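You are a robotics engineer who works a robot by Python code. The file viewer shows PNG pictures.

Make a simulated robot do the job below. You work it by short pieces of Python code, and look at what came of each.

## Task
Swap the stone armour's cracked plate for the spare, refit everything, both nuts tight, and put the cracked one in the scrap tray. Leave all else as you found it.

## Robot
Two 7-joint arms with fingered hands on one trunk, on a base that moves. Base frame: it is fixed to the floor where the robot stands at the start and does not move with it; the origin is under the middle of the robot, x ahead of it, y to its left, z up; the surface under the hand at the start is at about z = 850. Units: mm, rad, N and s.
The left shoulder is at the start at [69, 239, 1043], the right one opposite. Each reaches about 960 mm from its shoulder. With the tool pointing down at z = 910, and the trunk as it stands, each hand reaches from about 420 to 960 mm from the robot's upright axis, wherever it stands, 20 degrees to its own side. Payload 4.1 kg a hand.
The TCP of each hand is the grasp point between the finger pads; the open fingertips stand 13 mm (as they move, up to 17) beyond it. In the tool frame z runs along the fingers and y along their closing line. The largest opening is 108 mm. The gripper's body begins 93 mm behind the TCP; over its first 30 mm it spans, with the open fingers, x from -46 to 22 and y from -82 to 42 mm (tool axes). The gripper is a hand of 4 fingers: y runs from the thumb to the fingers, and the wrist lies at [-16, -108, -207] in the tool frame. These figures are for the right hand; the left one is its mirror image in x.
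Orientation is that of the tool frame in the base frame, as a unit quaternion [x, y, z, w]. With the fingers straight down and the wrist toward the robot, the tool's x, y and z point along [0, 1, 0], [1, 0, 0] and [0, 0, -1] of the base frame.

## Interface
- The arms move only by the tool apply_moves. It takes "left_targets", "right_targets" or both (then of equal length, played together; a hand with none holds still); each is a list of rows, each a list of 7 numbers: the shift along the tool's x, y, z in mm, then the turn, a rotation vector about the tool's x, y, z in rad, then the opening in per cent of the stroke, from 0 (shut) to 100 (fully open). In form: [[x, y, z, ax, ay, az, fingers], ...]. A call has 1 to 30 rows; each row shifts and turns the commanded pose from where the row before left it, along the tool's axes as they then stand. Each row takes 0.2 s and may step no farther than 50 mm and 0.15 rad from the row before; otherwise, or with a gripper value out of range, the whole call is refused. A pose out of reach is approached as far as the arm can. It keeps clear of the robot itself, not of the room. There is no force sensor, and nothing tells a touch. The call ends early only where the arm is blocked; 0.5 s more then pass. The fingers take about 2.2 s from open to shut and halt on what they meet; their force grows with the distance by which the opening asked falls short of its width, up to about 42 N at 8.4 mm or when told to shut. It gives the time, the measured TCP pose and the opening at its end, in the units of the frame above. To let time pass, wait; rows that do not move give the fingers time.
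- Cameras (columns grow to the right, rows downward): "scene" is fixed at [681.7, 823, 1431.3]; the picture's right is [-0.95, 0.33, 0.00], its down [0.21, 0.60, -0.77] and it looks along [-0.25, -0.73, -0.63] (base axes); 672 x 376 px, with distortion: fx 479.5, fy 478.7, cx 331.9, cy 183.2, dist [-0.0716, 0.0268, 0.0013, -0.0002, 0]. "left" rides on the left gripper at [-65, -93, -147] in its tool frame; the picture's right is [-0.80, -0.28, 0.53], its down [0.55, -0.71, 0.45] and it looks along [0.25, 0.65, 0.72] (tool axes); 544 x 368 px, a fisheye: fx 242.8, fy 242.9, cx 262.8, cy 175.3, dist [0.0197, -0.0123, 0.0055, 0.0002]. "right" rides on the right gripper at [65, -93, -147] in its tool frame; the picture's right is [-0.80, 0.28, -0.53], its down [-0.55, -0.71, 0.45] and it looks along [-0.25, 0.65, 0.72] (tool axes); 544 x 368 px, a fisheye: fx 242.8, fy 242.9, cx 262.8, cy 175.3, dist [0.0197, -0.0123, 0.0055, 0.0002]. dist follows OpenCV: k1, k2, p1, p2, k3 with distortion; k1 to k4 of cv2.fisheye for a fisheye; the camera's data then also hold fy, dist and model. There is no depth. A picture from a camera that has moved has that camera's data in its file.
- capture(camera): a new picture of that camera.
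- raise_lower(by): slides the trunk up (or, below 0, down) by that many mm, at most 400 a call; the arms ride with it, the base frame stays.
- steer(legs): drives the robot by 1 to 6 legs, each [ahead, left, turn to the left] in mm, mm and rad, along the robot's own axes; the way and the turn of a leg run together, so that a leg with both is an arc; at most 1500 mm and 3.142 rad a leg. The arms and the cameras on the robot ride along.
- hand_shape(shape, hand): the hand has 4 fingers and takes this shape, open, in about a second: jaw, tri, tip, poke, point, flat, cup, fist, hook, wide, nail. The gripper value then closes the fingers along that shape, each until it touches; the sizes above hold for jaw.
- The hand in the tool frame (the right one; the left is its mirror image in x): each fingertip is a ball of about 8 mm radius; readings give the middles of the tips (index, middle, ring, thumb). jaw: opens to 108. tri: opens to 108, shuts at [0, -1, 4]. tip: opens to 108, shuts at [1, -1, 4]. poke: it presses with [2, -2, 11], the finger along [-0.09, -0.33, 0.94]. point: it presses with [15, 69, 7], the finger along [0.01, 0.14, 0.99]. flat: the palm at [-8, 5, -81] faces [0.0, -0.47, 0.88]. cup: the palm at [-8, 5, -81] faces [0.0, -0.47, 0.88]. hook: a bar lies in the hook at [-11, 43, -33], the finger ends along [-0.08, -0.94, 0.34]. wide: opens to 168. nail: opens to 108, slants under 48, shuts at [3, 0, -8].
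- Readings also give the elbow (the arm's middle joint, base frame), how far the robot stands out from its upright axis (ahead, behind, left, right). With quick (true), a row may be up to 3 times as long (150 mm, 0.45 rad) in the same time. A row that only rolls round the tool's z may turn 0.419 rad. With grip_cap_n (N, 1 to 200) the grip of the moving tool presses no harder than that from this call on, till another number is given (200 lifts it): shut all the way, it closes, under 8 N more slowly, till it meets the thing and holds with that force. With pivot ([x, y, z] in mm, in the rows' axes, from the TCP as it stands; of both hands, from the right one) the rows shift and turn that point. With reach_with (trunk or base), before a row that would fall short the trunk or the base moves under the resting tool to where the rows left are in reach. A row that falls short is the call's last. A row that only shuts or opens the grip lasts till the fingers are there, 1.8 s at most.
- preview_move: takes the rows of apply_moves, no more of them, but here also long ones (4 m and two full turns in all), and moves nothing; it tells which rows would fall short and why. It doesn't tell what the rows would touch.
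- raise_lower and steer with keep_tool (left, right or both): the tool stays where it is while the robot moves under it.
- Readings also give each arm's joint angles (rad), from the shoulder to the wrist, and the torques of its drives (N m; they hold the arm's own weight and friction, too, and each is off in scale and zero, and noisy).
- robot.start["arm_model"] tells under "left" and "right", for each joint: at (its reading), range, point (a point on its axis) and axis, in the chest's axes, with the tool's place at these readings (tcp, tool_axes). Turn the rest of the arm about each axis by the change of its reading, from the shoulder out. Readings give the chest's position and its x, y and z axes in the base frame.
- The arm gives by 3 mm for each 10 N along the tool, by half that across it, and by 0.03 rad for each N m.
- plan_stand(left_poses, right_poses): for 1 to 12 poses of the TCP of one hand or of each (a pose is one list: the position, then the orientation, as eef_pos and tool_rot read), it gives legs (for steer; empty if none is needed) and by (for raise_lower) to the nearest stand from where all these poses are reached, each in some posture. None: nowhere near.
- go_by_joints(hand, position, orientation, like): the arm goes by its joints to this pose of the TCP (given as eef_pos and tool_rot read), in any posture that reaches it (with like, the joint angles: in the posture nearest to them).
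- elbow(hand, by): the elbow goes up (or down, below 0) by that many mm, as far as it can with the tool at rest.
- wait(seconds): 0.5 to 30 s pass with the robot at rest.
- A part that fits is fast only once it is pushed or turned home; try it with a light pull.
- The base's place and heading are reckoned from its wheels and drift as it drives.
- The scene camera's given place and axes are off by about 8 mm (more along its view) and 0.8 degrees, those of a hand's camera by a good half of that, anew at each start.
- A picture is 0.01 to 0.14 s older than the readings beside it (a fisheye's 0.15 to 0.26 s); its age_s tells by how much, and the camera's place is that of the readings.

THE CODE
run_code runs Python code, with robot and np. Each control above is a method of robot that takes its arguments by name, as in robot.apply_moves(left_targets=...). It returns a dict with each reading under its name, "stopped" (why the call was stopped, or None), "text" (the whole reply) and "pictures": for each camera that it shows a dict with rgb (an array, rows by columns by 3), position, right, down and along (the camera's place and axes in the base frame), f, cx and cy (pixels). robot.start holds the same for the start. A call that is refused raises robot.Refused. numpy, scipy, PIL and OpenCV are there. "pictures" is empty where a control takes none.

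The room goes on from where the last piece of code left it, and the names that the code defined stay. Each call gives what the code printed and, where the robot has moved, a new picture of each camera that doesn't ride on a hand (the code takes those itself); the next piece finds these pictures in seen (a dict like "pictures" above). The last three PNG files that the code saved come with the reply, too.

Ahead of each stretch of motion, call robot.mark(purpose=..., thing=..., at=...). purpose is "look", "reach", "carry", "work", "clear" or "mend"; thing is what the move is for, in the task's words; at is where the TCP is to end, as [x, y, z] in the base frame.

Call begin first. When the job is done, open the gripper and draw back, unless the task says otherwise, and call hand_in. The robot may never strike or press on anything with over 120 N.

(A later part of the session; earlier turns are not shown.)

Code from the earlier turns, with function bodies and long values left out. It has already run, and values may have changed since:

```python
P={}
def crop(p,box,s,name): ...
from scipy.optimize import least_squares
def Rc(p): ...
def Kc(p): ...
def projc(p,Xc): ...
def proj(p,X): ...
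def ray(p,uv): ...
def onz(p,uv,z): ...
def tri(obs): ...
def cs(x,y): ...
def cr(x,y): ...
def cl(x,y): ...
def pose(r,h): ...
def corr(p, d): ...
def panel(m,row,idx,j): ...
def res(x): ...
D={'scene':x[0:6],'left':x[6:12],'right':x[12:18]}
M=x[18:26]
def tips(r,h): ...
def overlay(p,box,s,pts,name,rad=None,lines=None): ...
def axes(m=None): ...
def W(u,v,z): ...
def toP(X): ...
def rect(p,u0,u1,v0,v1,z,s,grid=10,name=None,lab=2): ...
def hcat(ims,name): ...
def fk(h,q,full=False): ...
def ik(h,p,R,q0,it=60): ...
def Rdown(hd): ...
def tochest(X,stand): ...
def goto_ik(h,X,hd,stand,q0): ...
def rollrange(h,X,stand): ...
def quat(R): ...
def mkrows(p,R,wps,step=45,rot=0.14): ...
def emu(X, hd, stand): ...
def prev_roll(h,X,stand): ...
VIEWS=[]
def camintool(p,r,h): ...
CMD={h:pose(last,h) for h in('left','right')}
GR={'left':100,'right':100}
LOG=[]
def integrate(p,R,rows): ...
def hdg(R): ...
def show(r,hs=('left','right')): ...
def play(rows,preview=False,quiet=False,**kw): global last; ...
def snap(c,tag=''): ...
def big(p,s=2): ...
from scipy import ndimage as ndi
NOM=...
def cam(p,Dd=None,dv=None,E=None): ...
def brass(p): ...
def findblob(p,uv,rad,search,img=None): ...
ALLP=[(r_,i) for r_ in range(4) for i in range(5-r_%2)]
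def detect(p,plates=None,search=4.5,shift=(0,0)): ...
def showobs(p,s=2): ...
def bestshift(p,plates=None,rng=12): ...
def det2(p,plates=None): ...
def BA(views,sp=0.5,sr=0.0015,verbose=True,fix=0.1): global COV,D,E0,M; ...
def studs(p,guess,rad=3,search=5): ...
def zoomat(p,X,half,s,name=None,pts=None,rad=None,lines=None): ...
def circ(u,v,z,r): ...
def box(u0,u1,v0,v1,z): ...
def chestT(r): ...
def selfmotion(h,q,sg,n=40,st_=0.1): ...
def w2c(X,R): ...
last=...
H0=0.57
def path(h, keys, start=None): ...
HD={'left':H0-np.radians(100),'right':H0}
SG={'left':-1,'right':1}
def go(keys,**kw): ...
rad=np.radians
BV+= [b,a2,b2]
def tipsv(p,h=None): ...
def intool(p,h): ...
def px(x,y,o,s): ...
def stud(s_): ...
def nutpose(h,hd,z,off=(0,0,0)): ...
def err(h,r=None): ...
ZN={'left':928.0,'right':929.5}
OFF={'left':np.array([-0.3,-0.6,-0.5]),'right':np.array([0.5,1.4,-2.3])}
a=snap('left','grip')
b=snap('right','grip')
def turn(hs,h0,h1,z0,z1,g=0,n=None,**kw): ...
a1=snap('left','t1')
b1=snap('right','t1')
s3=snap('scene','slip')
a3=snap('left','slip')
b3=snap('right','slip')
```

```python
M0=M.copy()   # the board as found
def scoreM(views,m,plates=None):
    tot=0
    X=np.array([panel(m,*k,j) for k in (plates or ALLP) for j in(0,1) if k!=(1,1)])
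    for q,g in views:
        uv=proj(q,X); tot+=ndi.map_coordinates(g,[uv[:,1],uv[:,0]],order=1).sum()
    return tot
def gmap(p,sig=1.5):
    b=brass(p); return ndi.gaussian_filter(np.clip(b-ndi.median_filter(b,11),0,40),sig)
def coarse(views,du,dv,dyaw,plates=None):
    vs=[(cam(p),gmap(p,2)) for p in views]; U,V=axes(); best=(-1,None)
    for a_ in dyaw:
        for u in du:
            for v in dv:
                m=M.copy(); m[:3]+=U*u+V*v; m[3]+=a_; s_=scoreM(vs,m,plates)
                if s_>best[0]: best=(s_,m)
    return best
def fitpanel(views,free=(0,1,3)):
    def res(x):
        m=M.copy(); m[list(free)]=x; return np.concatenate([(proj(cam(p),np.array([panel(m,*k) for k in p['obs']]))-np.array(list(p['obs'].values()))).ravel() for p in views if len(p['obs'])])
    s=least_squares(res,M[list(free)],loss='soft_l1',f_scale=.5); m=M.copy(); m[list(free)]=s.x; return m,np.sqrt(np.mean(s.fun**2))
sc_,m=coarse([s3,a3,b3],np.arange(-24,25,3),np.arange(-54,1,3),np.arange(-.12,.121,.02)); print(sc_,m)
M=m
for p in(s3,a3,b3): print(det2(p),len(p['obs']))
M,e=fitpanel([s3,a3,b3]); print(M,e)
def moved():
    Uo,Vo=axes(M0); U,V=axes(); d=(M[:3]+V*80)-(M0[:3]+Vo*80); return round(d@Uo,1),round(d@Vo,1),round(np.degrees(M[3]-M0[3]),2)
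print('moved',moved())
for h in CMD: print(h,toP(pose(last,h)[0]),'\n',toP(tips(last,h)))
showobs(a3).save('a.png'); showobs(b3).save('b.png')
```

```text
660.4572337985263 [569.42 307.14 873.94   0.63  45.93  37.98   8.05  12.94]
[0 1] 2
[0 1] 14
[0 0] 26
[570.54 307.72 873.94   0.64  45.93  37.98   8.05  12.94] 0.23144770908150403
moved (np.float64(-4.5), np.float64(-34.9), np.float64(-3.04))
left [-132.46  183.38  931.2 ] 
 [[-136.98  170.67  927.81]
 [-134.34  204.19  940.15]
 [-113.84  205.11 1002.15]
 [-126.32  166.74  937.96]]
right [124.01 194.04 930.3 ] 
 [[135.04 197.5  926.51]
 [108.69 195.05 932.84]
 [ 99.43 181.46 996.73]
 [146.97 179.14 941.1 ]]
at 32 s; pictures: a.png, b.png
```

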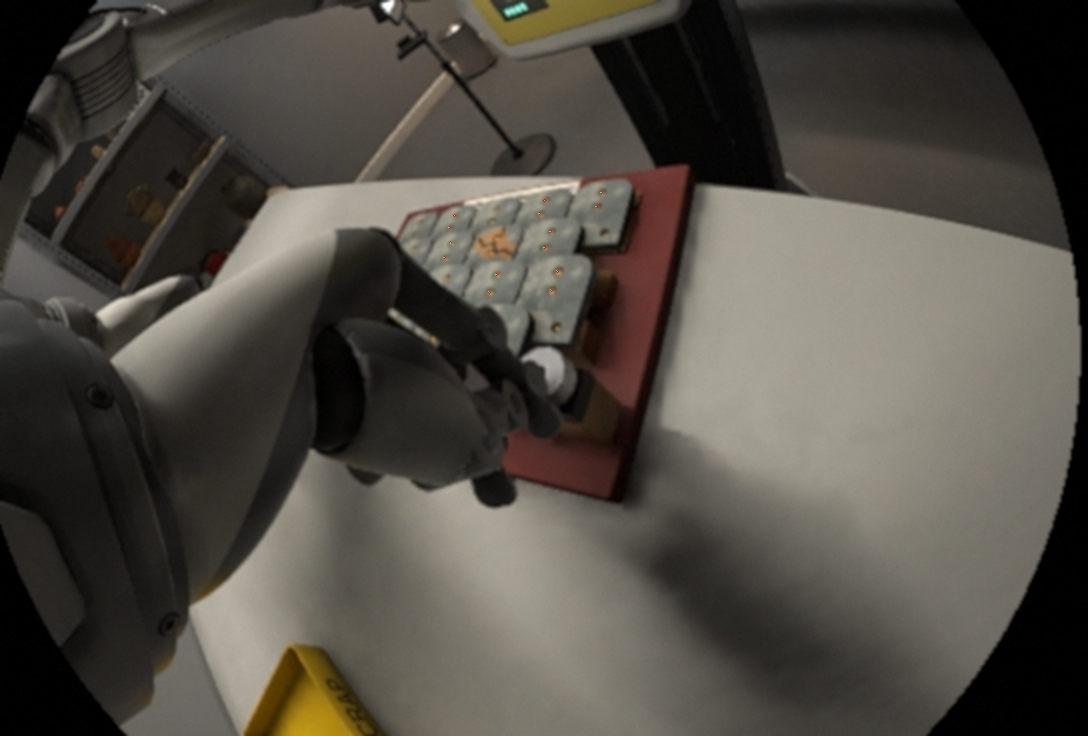

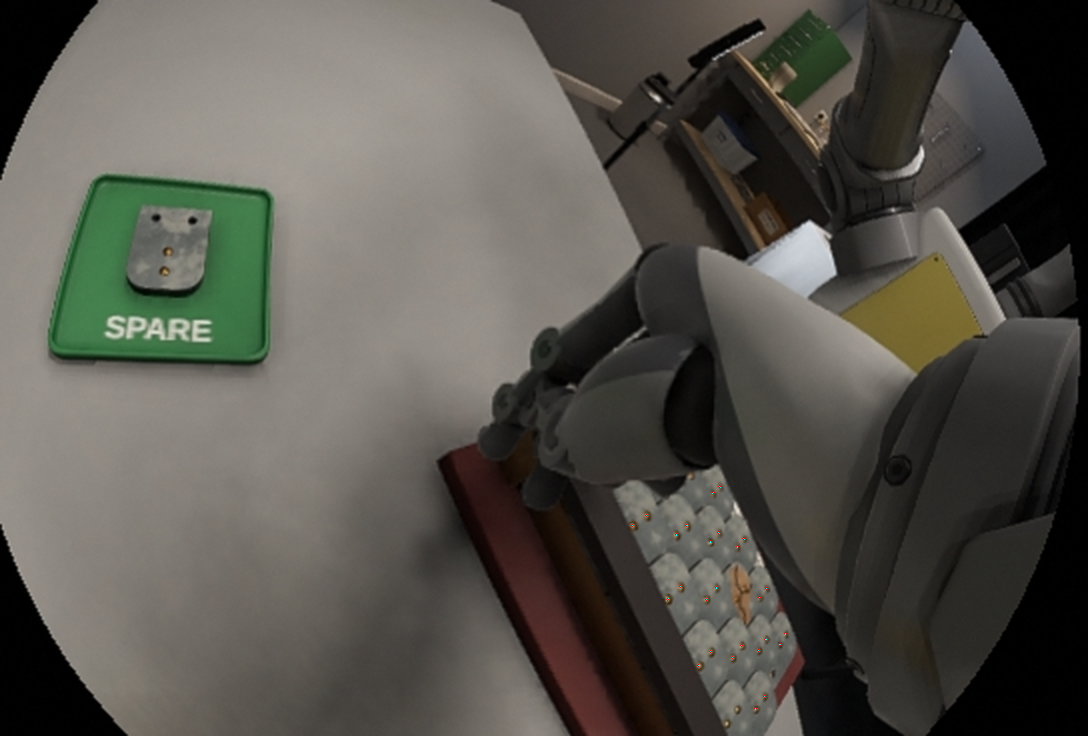

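```python
Mnow=M.copy(); M=M0.copy()
g0=[v for v in VIEWS if v['tag']=='at nut']; g1=[v for v in VIEWS if v['tag']=='grip']
def bright(p,gam=0.55):
    q=dict(p); q['rgb']=(255*(p['rgb']/255.)**gam).astype(np.uint8); return q
def domes(p,dz):
    h=p['cam']; t,R=pose(p['rd'],h); return (t+(np.array(p['rd'][h+'_fingertips'])+[0,0,dz])@R.T)[[0,1,3]]
ln=lambda s_:[circ(s_*126.7,152,z,12.5) for z in(923,911)]
hcat([zoomat(bright(g0[0]),stud(-1),45,8,pts=domes(g0[0],5.5),rad=7,lines=ln(-1)),zoomat(bright(g1[0]),stud(-1),45,8,pts=domes(g1[0],5.5),rad=7,lines=ln(-1))],'a.png')
hcat([zoomat(bright(g0[0]),stud(-1),45,8),zoomat(bright(g1[0]),stud(-1),45,8)],'b.png')
hcat([zoomat(bright(g0[1]),stud(1),60,6,pts=domes(g0[1],7),rad=7,lines=ln(1)),zoomat(bright(g1[1]),stud(1),60,6)],'c.png')
print([v['age_s'] for v in g1]); print(LOG[-2]['text'])
M=Mnow.copy()
```

```text
[0.193, 0.204]
time: 22.9
left_eef_pos: [643.4, 515.9, 926.8]
left_tool_rot: [0.763, -0.646, -0.003, 0.001]
left_width: 14.5
left_shape: tri
left_fingertips: [[-11.6, 14.4, 2.6], [8.3, 13.3, 2.4], [26.3, -6.4, -67.2], [-0.7, -9.1, 0.8]]
left_joint angles: [1.82, 0.785, -1.569, 1.532, 2.335, -1.943, -2.435]
left_joint torques: [24.99, 8.7, 8.32, -2.33, -1.15, -0.74, 0.13]
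left_elbow: [417.8, 588.9, 1198.6]
right_eef_pos: [805.0, 321.6, 929.6]
right_tool_rot: [0.762, -0.648, 0.0, 0.003]
right_width: 9.6
right_shape: tri
right_fingertips: [[15.3, 10.6, 3.3], [-12.2, 14.3, 4.0], [-27.2, -7.7, -66.6], [2.4, 0.3, -3.0]]
right_joint angles: [1.897, 0.653, -2.096, 1.065, -0.335, 1.646, 0.85]
right_joint torques: [29.79, 4.8, 5.89, -1.55, 0.84, 0.79, 0.11]
right_elbow: [779.4, 44.1, 1202.1]
left joints allow a turn about the tool's z of: [0.698, -2.618]
right joints allow a turn about the tool's z of: [1.92, -1.222]
trunk travel left (down, up): [-550.0, 390.0]
robot x, y, heading: [240.8, 59.2, 0.57]
stands out: [792.0, 289.0, 426.0, 387.0]
chest position: [246.0, 63.4, 1044.2]
chest axes: [[0.8426, 0.5385, -0.0059], [-0.5385, 0.8426, 0.0008], [0.0054, 0.0025, 1.0]]
at 32 s; pictures: a.png, b.png, c.png
```

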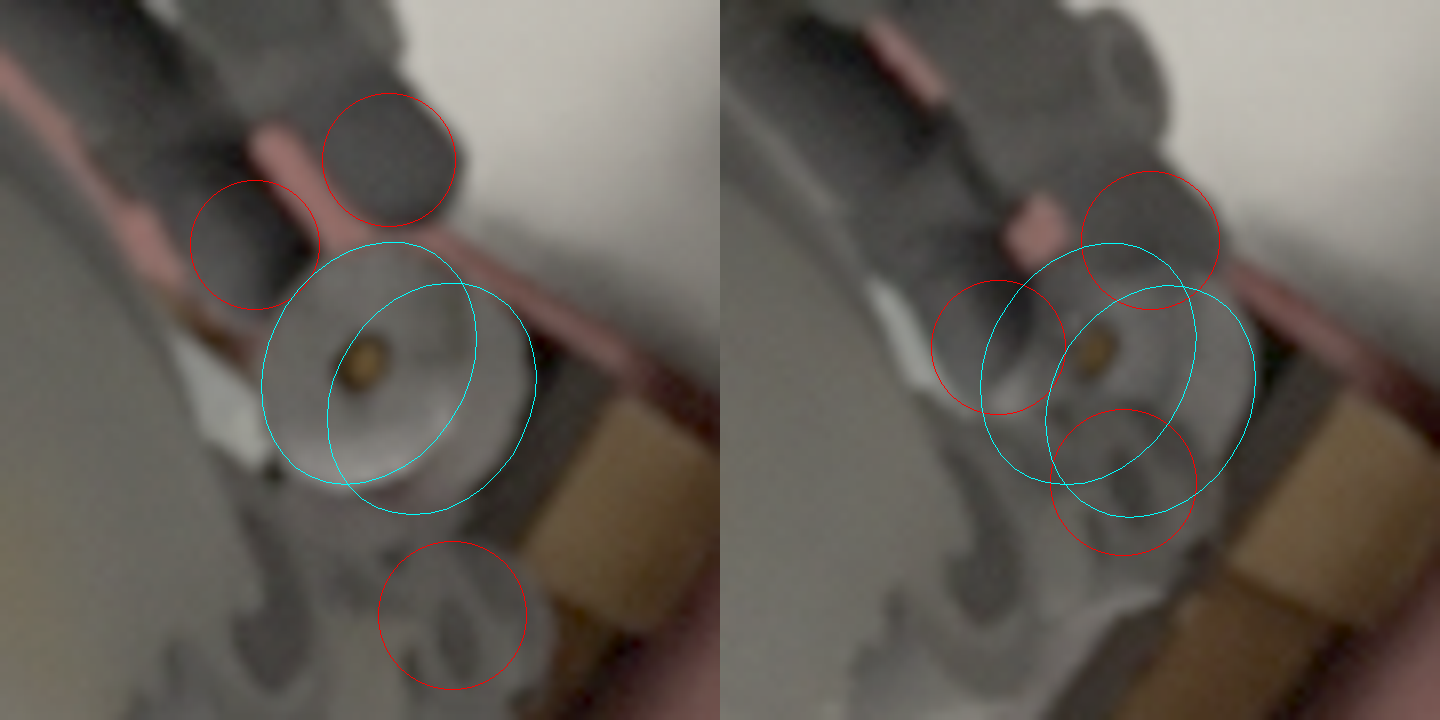

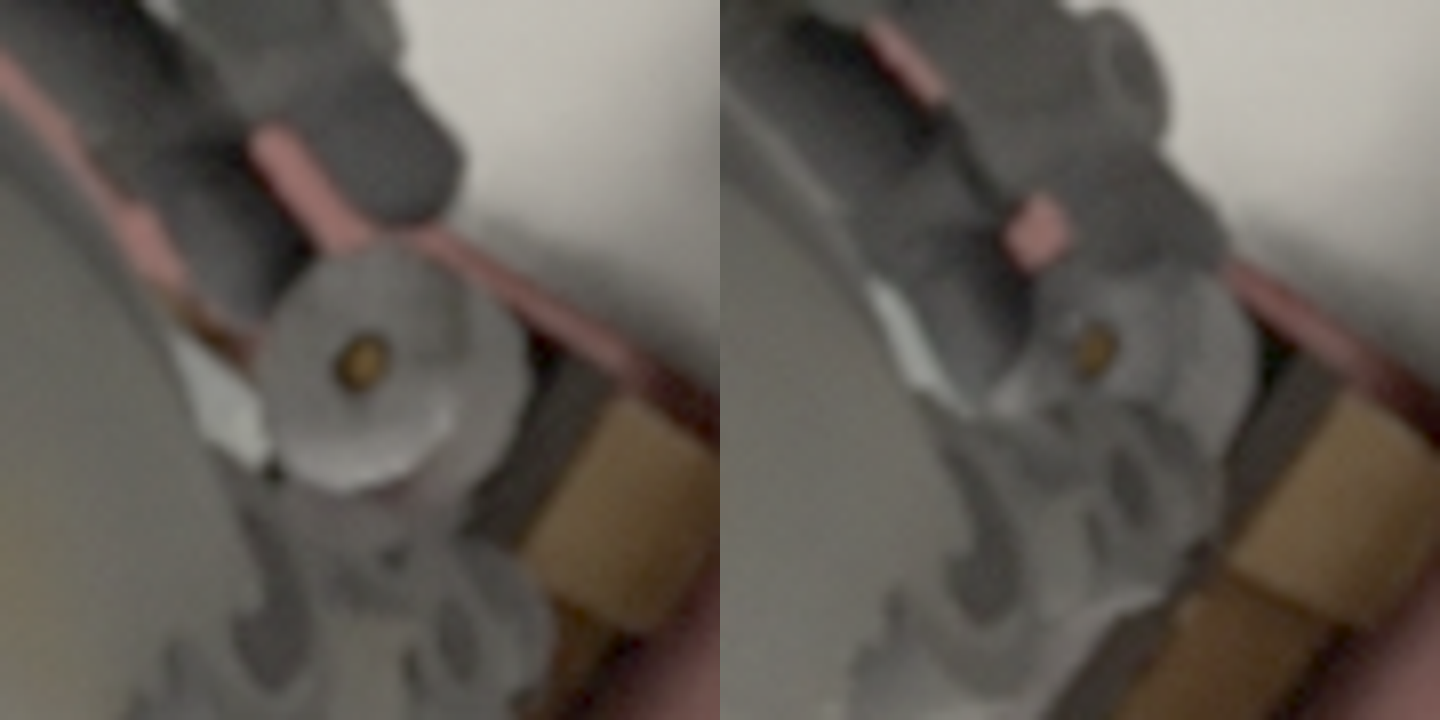

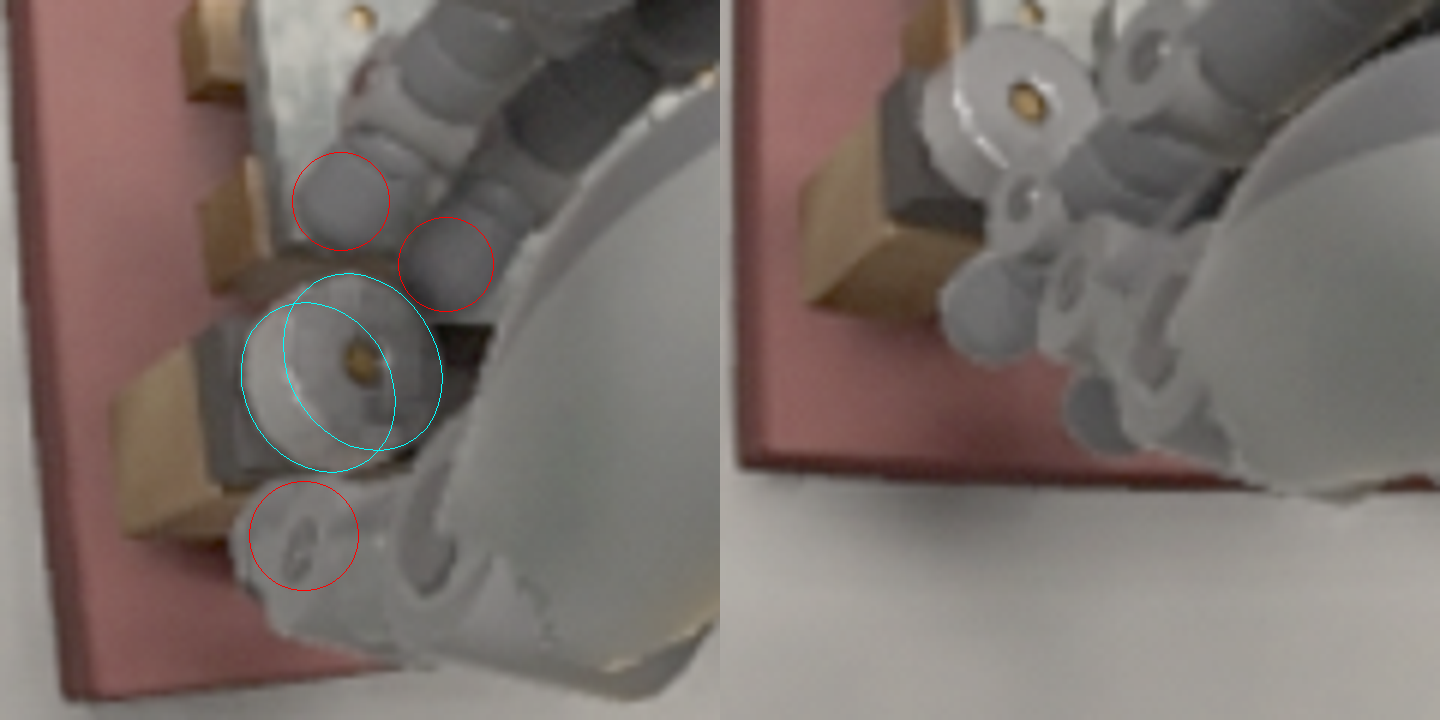

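```python
robot.mark(purpose='mend',thing='nuts',at=(stud(1)+[0,0,35]).tolist())
hd=H0-rad(135)
go({h:[(CMD[h][0]+[0,0,28],hd,0,2),(CMD[h][0]+[0,0,32],hd,36,2),(nutpose(h,hd,955,OFF[h]),hd,36,3)] for h in CMD})
a4=snap('left','re'); b4=snap('right','re'); s4=snap('scene','re')
for p in(s4,a4,b4): print(det2(p),len(p['obs']))
M,e=fitpanel([s4,a4,b4]); print(M,e,moved())
showobs(a4).save('a.png'); showobs(b4).save('b.png')
```

```text
t=34.9 left: P[-128.3  153.8  955.8] hd -139.0 err [0.5 1.6 1.3] [-0.02  0.92 -0.17] w 38.6 elbow [ 323.  637. 1219.] q [1.843, 1.07, -1.576, 1.663, 2.613, -1.442, -1.504] stop None
    tips [[-8.9, 27.2, 4.7], [8.9, 26.7, 4.1]] [2.0, -28.0, 2.8] tau [23.23, 5.28, 9.66, -2.61, 0.02, 0.09, 0.12]
t=34.9 right: P[123.7 153.  955.8] hd -139.1 err [-1.8  0.3  3.1] [-0.33  0.15 -0.29] w 15.8 elbow [ 735.   84. 1251.] q [2.063, 0.553, -2.049, 1.211, -0.803, 1.885, -0.026] stop None
    tips [[9.2, -0.7, -2.0], [-8.6, 26.6, 4.3]] [7.6, 23.0, -16.4] tau [27.7, 6.86, 5.89, -1.63, 1.09, 1.05, 0.08]
[0 0] 6
[0 1] 12
[0 1] 26
[570.76 309.48 873.94   0.63  45.93  37.98   8.05  12.94] 0.27482646473399935 (np.float64(-5.6), np.float64(-33.6), np.float64(-3.11))
at 37 s; pictures: scene, a.png, b.png
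```

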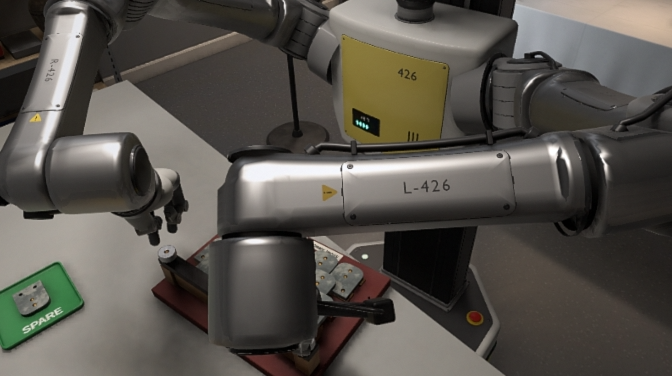

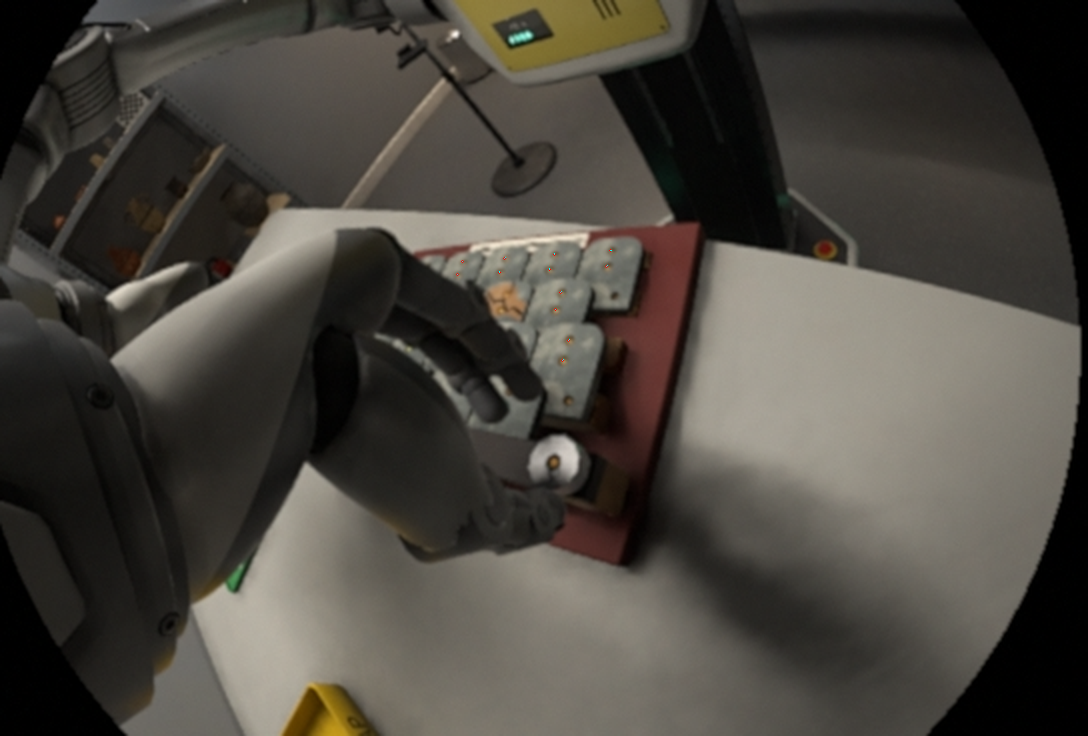

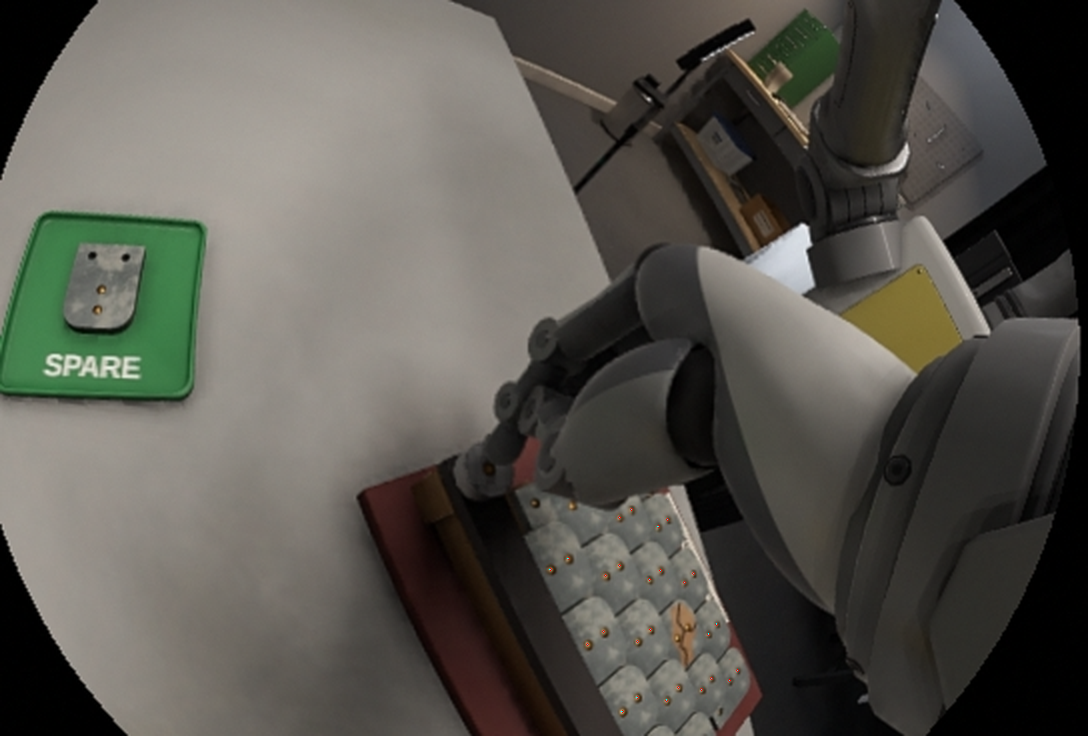

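```python
crop(b4,(220,130,340,280),6,'a.png')
r=play({'right':[[0,0,0,0,0,0,80]]})
b5=snap('right','free'); crop(b5,(220,130,340,330),5,'b.png')
```

```text
t=44.1 right: P[124.7 151.9 955.8] hd -139.0 err [-1.9  0.3  3.1] [-0.33  0.15 -0.29] w 26.3 elbow [ 735.   84. 1251.] q [2.063, 0.553, -2.049, 1.211, -0.803, 1.885, -0.026] stop None
    tips [[10.2, -0.2, -0.4], [-8.6, 51.5, 4.5]] [7.6, 24.3, -14.4] tau [27.43, 7.46, 5.78, -2.59, 1.04, 1.07, 0.08]
at 45 s; pictures: scene, a.png, b.png
```

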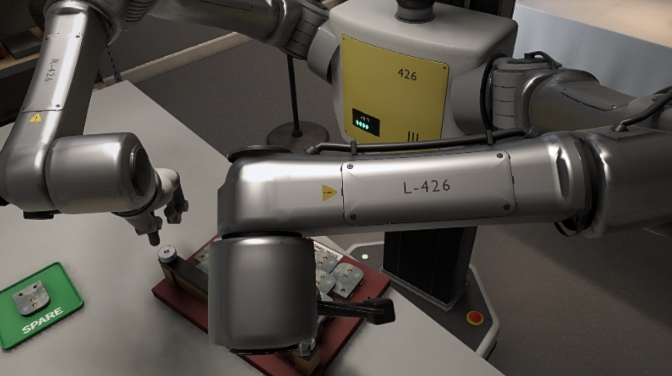

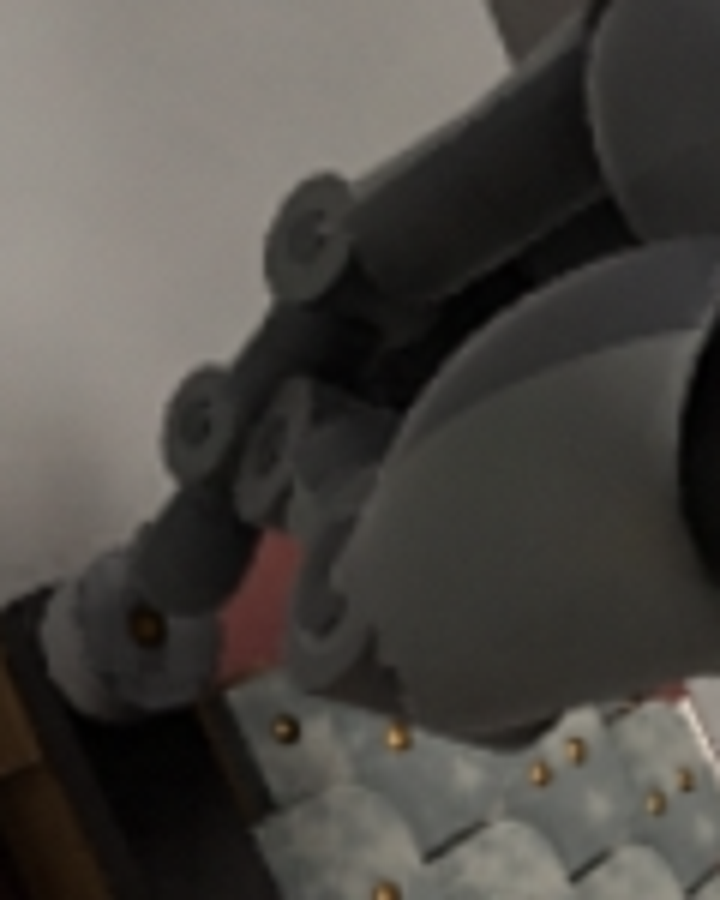

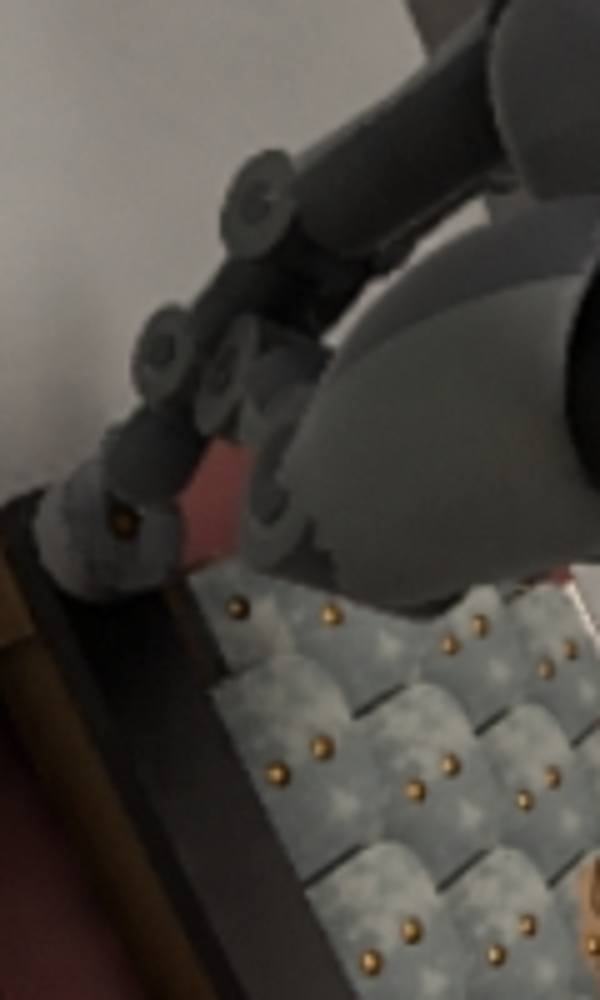

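```python
r=robot.hand_shape(shape='flat',hand='right'); last=r; show(r,['right']); print(r['right_fingertips'])
b5=snap('right','free'); big(b5).save('b.png')
```

```text
t=47.9 right: P[124.8 151.8 955.9] hd -139.0 err [-1.9  0.2  3.2] [-0.33  0.15 -0.29] w 103.6 elbow [ 735.   84. 1251.] q [2.063, 0.555, -2.049, 1.211, -0.803, 1.885, -0.026] stop None
    tips [[18.2, 94.3, -16.2], [-11.1, 109.2, -16.6]] [14.7, 51.4, -27.7] tau [28.1, 6.89, 5.79, -2.4, 1.14, 1.17, 0.11]
[[18.2, 94.3, -16.2], [-11.1, 109.2, -16.6], [-36.8, 98.1, -17.5], [14.7, 51.4, -27.7]]
at 48 s; pictures: scene, b.png
```

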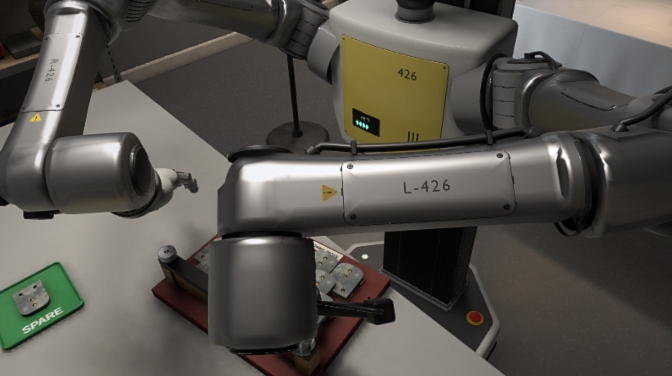

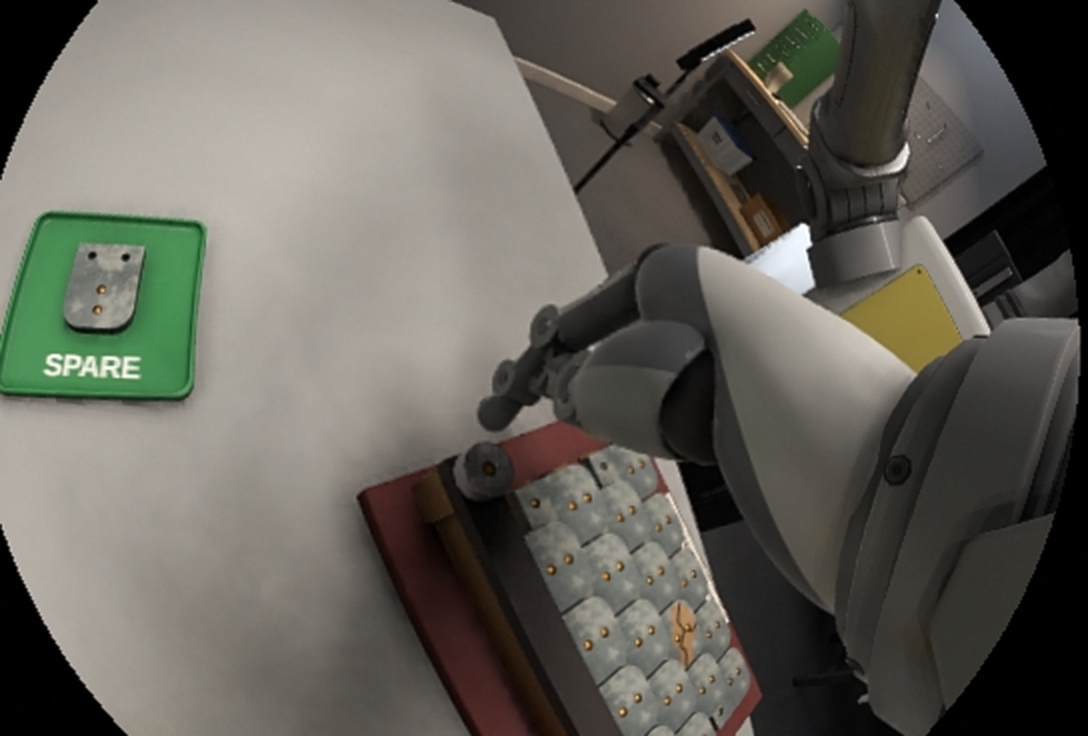

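```python
r=robot.hand_shape(shape='tri',hand='right'); last=r; GR['right']=100; show(r,['right']); print(r['right_fingertips'])
# table front edge from several views
def edgepts(p,A,B,n=60,half=6):
    q=cam(p); g=p['rgb'].astype(float).mean(2); out=[]
    for t in np.linspace(0,1,n):
        X=A+(B-A)*t; uv=proj(q,X)[0]; d=proj(q,X+(B-A)*1e-3)[0]-uv; d/=np.linalg.norm(d); nn=np.array([-d[1],d[0]])
        Xin=X+np.array([0.917,0.4,0])*5
        if (proj(q,Xin)[0]-uv)@nn>0: nn=-nn
        if not(half<uv[0]<g.shape[1]-half and half<uv[1]<g.shape[0]-half): continue
        s_=np.arange(-half,half,.1); pr=ndi.map_coordinates(g,[uv[1]+nn[1]*s_,uv[0]+nn[0]*s_],order=3)
        if pr[:10].mean()<95 or pr[:10].mean()-pr.min()<40: continue
        dd=np.gradient(pr); k=dd.argmin(); out.append(uv+nn*s_[k])
    return np.array(out)
A=np.array([840,-461,850.]);B_=np.array([356,655,850.])
EV=[(p,edgepts(p,A,B_)) for p in BV]
EV=[(p,e) for p,e in EV if len(e)>5]
def res(x):
    out=[]
    a_=np.array([x[0],-461,x[2]]); b_=np.array([x[1],655,x[2]])
    for p,e in EV:
        q=cam(p); n=np.cross(a_-q['position'],b_-q['position']); n/=np.linalg.norm(n); out.append(ray(q,e)@n*q['f'])
    return out
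s=least_squares(lambda x:np.concatenate(res(x)),[840,356,850],loss='cauchy',f_scale=.5); print(s.x)
for (p,e),rr in zip(EV,res(s.x)): print(p['cam'],p['tag'],len(e),np.median(rr).round(2),np.median(np.abs(rr-np.median(rr))).round(2))
```

```text
t=48.8 right: P[124.6 151.9 955.8] hd -139.0 err [-1.9  0.4  3.1] [-0.33  0.15 -0.29] w 105.8 elbow [ 735.   84. 1251.] q [2.063, 0.553, -2.049, 1.21, -0.803, 1.885, -0.026] stop None
    tips [[10.1, 63.4, 3.2], [-9.3, 62.2, 4.1]] [-7.7, -55.8, 3.2] tau [27.86, 7.61, 6.14, -1.76, 1.06, 0.92, 0.03]
[[10.1, 63.4, 3.2], [-9.3, 62.2, 4.1], [-27.3, -7.2, -54.5], [-7.7, -55.8, 3.2]]
[839.43 352.02 843.48]
scene start 51 0.01 0.06
left start 38 0.02 0.16
right start 24 0.22 0.07
left pre 42 -0.15 0.05
right pre 22 -0.08 0.13
left h-100 56 0.07 0.07
right h-100 17 0.21 0.25
left h-205 43 0.03 0.18
right h-205 29 -0.02 0.1
at 49 s; pictures: scene
```

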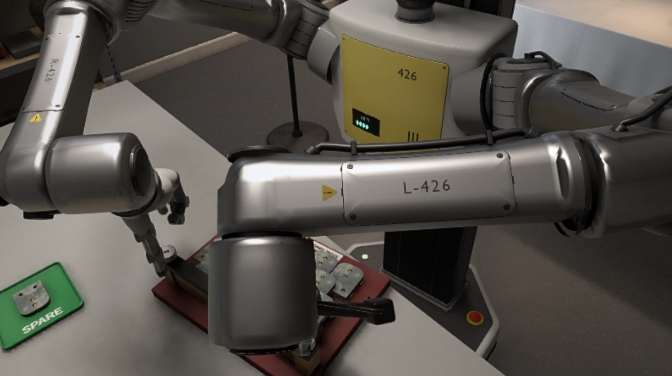

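```python
for h in('left','right'): D[h]=D[h].copy(); D[h][:3]+=NOM[h][1]@np.array([0,0,-6.])
D['scene']=D['scene'].copy(); D['scene'][:3]+=Rc(P['scene'])@np.array([0,0,6.])
M[2]+=6; M0[2]+=6; ZT=849.5
M,e=fitpanel([s4,a4,b4]); print(M,e,moved())
for p,s_ in((a4,-1),(b5,1),(s4,1)):
    uv=studs(p,stud(s_)); print(p['cam'],None if uv is None else toP(onz(cam(p),uv,stud(s_)[2])))
OFF={h:-err(h) for h in CMD}; print(OFF)
ZN={'left':929.0,'right':929.5}
hd=H0-rad(135)
robot.mark(purpose='mend',thing='nuts',at=nutpose('right',hd,929.5).tolist())
go({h:[(nutpose(h,hd,950,OFF[h]),hd,36,5 if h=='right' else 5),(nutpose(h,hd,ZN[h]+6,OFF[h]),hd,32,2),(nutpose(h,hd,ZN[h],OFF[h]),hd,32,2)] for h in CMD})
a=snap('left','at nut2'); b=snap('right','at nut2')
ln=lambda s_:[circ(s_*126.7,152,z,12.5) for z in(929,917)]
hcat([zoomat(bright(a),stud(-1),45,8,pts=domes(a,0),rad=8,lines=ln(-1)),zoomat(bright(b),stud(1),45,8,pts=domes(b,0),rad=8,lines=ln(1))],'a.png')
```

```text
[570.8  309.51 879.94   0.63  45.93  37.98   8.05  12.94] 0.28914401407259394 (np.float64(-5.6), np.float64(-33.5), np.float64(-3.11))
left [-126.77  152.36  929.04]
right [127.2  150.59 929.04]
scene [127.45 149.97 929.04]
{'left': array([-0.12, -1.6 , -1.5 ]), 'right': array([ 1.88, -0.36, -3.1 ])}
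t=51.1 left: P[-127.3  153.1  931.2] hd -138.9 err [0.4 1.4 3.7] [-0.03  0.81 -0.17] w 31.6 elbow [ 325.  639. 1205.] q [1.798, 1.063, -1.576, 1.682, 2.58, -1.405, -1.515] stop None
    tips [[-8.6, 24.9, 5.4], [9.7, 24.5, 4.0]] [1.8, -25.8, 2.3] tau [23.61, 6.0, 9.53, -2.3, 0.02, 0.02, 0.1]
t=51.1 right: P[129.4 151.8 929.2] hd -139.0 err [-0.7 -3.3  2.8] [-0.33  0.15 -0.29] w 34.8 elbow [ 741.   88. 1243.] q [2.026, 0.548, -2.053, 1.229, -0.822, 1.843, -0.012] stop None
    tips [[9.0, 24.2, 3.7], [-8.9, 24.1, 4.1]] [-1.0, -23.8, 1.7] tau [28.59, 7.33, 5.85, -1.94, 1.04, 0.91, 0.12]
at 51 s; pictures: scene, a.png
```

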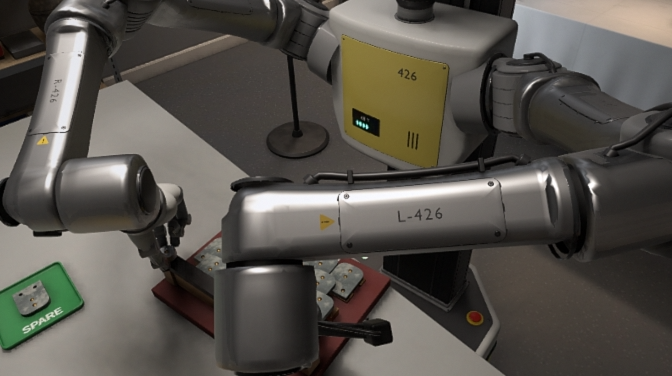

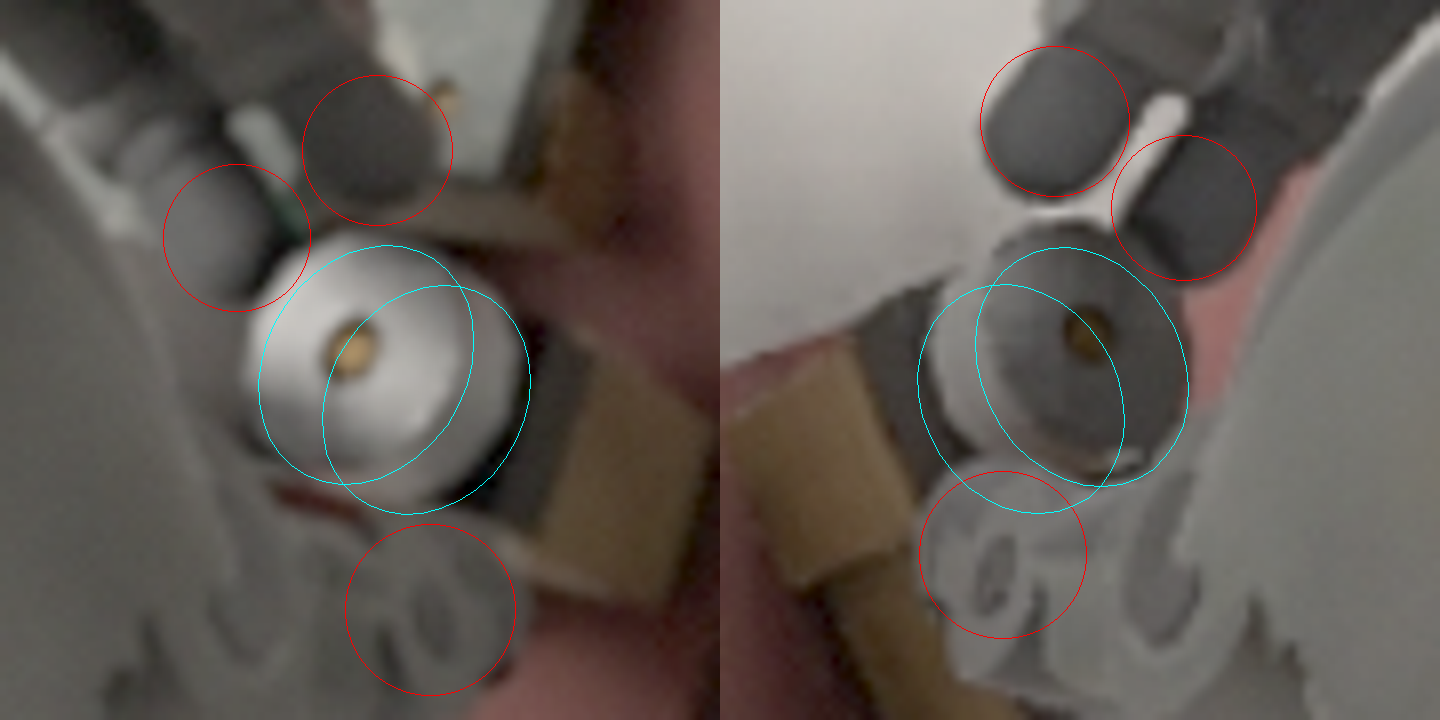

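```python
a_,b_=a,b
a=snap('left','at nut2b'); b=snap('right','at nut2b'); s=snap('scene','at nut2b')
for p,p_ in((a,a_),(b,b_)):
    print(p['position'],p_['position'],p['along'],p_['along'],camintool(p,last,p['cam'])[0])
hcat([zoomat(bright(a),stud(-1),45,8,pts=domes(a,0),rad=8,lines=ln(-1)),zoomat(bright(b),stud(1),45,8,pts=domes(b,0),rad=8,lines=ln(1))],'a.png')
for p in(s,a,b):
    print(det2(p),len(p['obs']))
    if len(p['obs'])>3: m,e=fitpanel([p]); print(p['cam'],(m-M)[:4]*[1,1,1,57.3],e)
print(last['chest position'],last['chest axes'],last['robot x, y, heading'])
```

```text
[ 577.8  606.1 1076.2] [ 577.8  606.1 1076.2] [ 0.09 -0.69 -0.72] [ 0.09 -0.69 -0.72] [ -64.2   -91.49 -144.46]
[ 853.7  373.8 1074.2] [ 853.7  373.8 1074.2] [-0.39 -0.58 -0.71] [-0.39 -0.58 -0.71] [  64.51  -94.05 -145.67]
[ 0 -1] 6
scene [-0.74 -1.29  0.   -0.04] 0.10975692483795116
[-1 -1] 12
left [-0.05 -3.01  0.   -0.05] 0.18493603833179575
[ 0 -2] 20
right [ 0.99 -2.23  0.    0.01] 0.10275887777584547
[245.3, 65.8, 1043.0] [[0.8425, 0.5388, -0.005], [-0.5388, 0.8425, -0.0009], [0.0037, 0.0034, 1.0]] [240.7, 59.2, 0.57]
at 51 s; pictures: a.png
```

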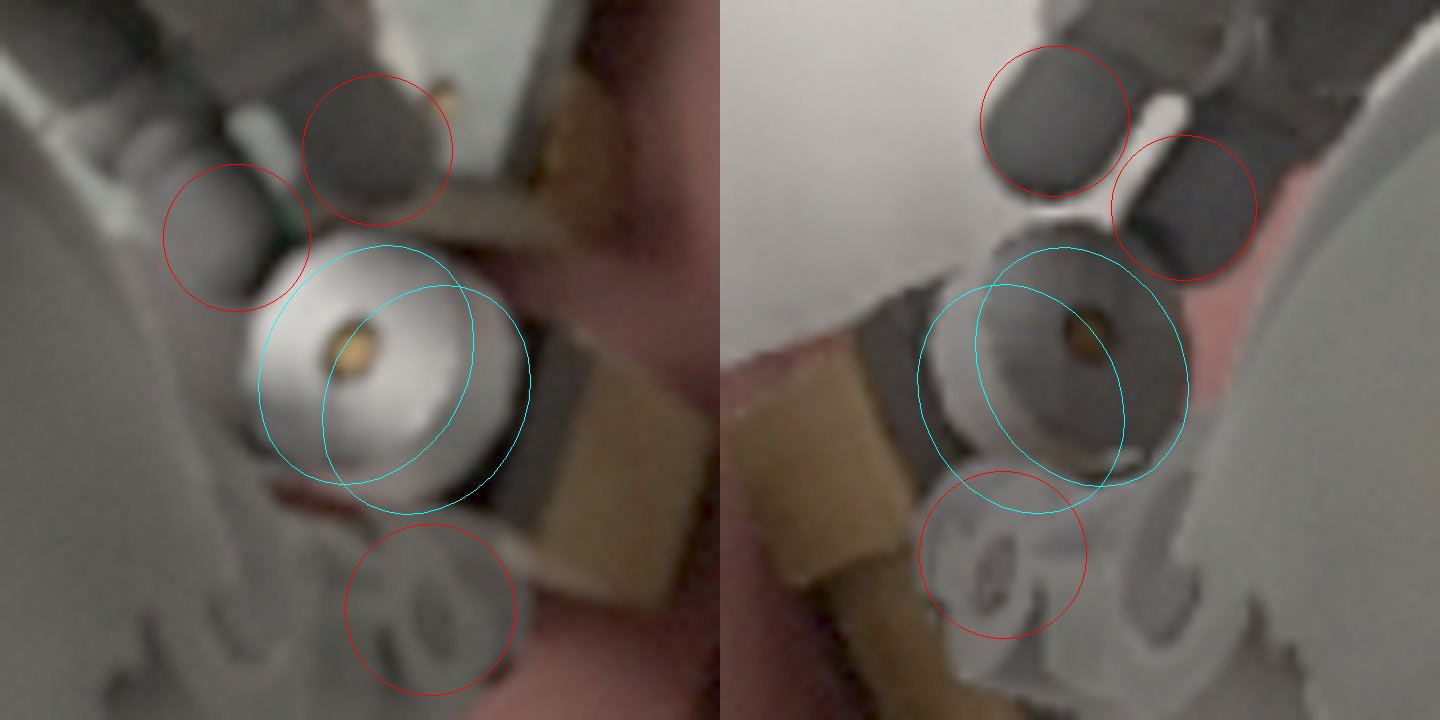

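```python
M,e=fitpanel([s,a,b,s3,a3,b3]); print(M,e,moved())
OFF={h:-err(h) for h in CMD}; print(OFF)
go({h:[(nutpose(h,hd,ZN[h],OFF[h]),hd,32,1)] for h in CMD},quiet=True)
r=play({h:[[0,0,0,0,0,0,0]] for h in CMD},grip_cap_n=8)
def nutstate(r,hs=('left','right')):
    for h in hs:
        T=tips(r,h)[[0,1,3]]; c=stud(SG[h]); t,R=pose(r,h)
        print(h,'radial',np.linalg.norm((T-c)[:,:2],axis=1).round(1),'z',T[:,2].round(1),'stud in tool',(R.T@(c-t)).round(1))
nutstate(r)
a=snap('left','g8'); b=snap('right','g8')
ln=lambda s_:[circ(s_*126.7,152,z,12.5) for z in(929,917)]
hcat([zoomat(bright(a),stud(-1),45,8,pts=domes(a,0),rad=8,lines=ln(-1)),zoomat(bright(b),stud(1),45,8,pts=domes(b,0),rad=8,lines=ln(1))],'a.png')
```

```text
[570.91 307.46 879.94   0.64  45.93  37.98   8.05  12.94] 0.349631341158833 (np.float64(-4.1), np.float64(-34.8), np.float64(-2.98))
{'left': array([-0.35, -1.37, -3.7 ]), 'right': array([ 0.7 ,  3.32, -2.8 ])}
t=53.5 left: P[-127.1  152.5  927.5] hd -139.0 err [0.2 0.6 2.2] [-0.03  0.81 -0.17] w 18.4 elbow [ 326.  640. 1205.] q [1.796, 1.063, -1.576, 1.689, 2.576, -1.4, -1.513] stop None
    tips [[-11.0, 16.3, 5.6], [9.3, 15.2, 4.4]] [0.9, -19.3, 2.6] tau [22.78, 5.65, 9.18, -2.04, -0.02, -0.02, 0.01]
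t=53.5 right: P[124.1 154.6 928.9] hd -139.1 err [-0.5 -1.   2.2] [-0.33  0.15 -0.29] w 22.2 elbow [ 742.   88. 1239.] q [2.025, 0.541, -2.051, 1.218, -0.82, 1.847, -0.014] stop None
    tips [[8.8, 19.7, 4.0], [-8.4, 19.3, 4.6]] [-0.1, -14.7, 2.1] tau [28.72, 7.28, 6.29, -2.16, 1.09, 1.23, 0.15]
left radial [19.2 17.3 19.9] z [922.1 923.  924.8] stud in tool [-0.   0.6 -1.5]
right radial [18.1 17.9 18.4] z [925.  924.4 926.7] stud in tool [ 0.3  3.7 -0.1]
at 54 s; pictures: scene, a.png
```

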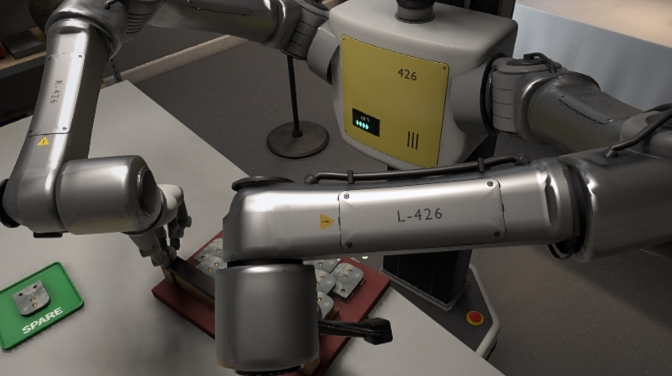

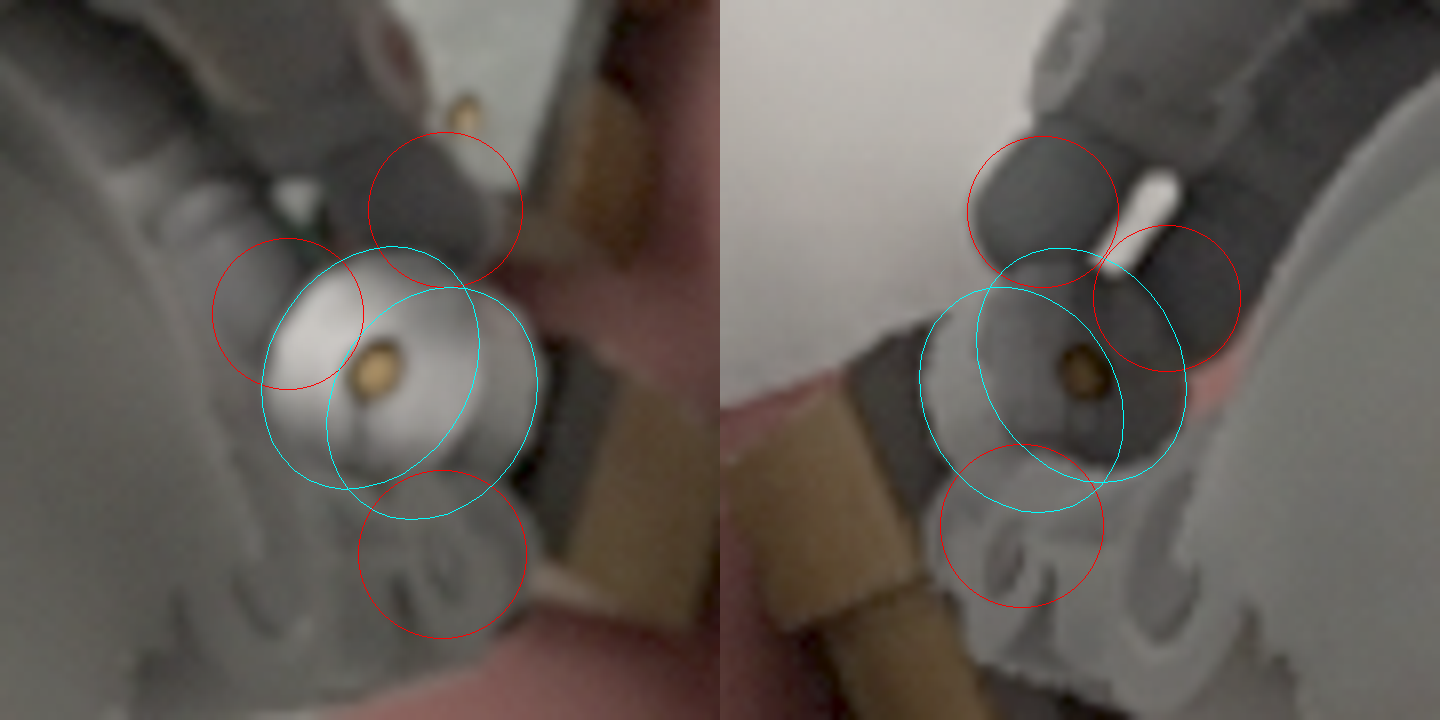

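```python
OFF={'left':np.array([-0.3,-0.8,-1.5]),'right':np.array([0.8,1.1,-2.4])}
ZN={'left':929.0,'right':928.7}
Mprev=M.copy(); M=M0.copy()
robot.mark(purpose='mend',thing='armour board',at=nutpose('right',hd,929).tolist())
r=go({h:[(nutpose(h,hd,ZN[h],OFF[h]),hd,0,8)] for h in CMD},grip_cap_n=12)
nutstate(r)
a=snap('left','back'); b=snap('right','back'); s=snap('scene','back')
sc_,M=coarse([s,a,b],np.arange(-9,10,3),np.arange(-30,7,3),np.arange(-.06,.061,.02))
for p in(s,a,b): print(det2(p),len(p['obs']))
M,e=fitpanel([s,a,b]); print(M,e,moved()); nutstate(r)
hcat([zoomat(bright(a),stud(-1),45,8,pts=domes(a,0),rad=8,lines=ln(-1)),zoomat(bright(b),stud(1),45,8,pts=domes(b,0),rad=8,lines=ln(1))],'a.png')
```

```text
t=55.6 left: P[-127.6  152.8  928.9] hd -141.9 err [-0.   0.6  1.4] [ 0.19  0.67 -0.06] w 12.1 elbow [ 341.  636. 1200.] q [1.784, 1.014, -1.576, 1.571, 2.573, -1.449, -1.557] stop None
    tips [[-11.0, 16.3, 5.6], [9.4, 10.9, 3.5]] [-0.4, -11.3, 1.7] tau [25.01, 7.62, 9.57, -3.48, -0.72, -0.18, 0.01]
t=55.6 right: P[124.7 150.5 929.6] hd -142.1 err [-3.5 -1.9  3.3] [-0.32  0.26 -0.29] w 17.0 elbow [ 739.  112. 1218.] q [1.986, 0.471, -2.065, 1.014, -0.841, 1.918, -0.124] stop None
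    tips [[8.6, 14.6, 3.4], [-8.8, 17.9, 3.6]] [0.8, -8.9, 1.6] tau [29.87, 9.38, 4.49, -3.51, -0.05, 0.39, 0.27]
left radial [18.9 13.3 12.5] z [923.4 925.3 927.2] stud in tool [ 0.3  1.2 -0.1]
right radial [15.8 21.1  9.1] z [926.3 926.1 927.9] stud in tool [2.5 0.  0.5]
[ 0 -1] 4
[-1  0] 12
[0 0] 22
[597.49 320.95 879.94   0.68  45.93  37.98   8.05  12.94] 0.1869455455038873 (np.float64(-1.2), np.float64(-5.6), np.float64(-0.41))
left radial [14.3 14.1 15.9] z [923.4 925.3 927.2] stud in tool [-3.2  4.4 -0.1]
right radial [14.6 14.8 13.9] z [926.3 926.1 927.9] stud in tool [-2.1  4.7  0.6]
at 56 s; pictures: scene, a.png
```

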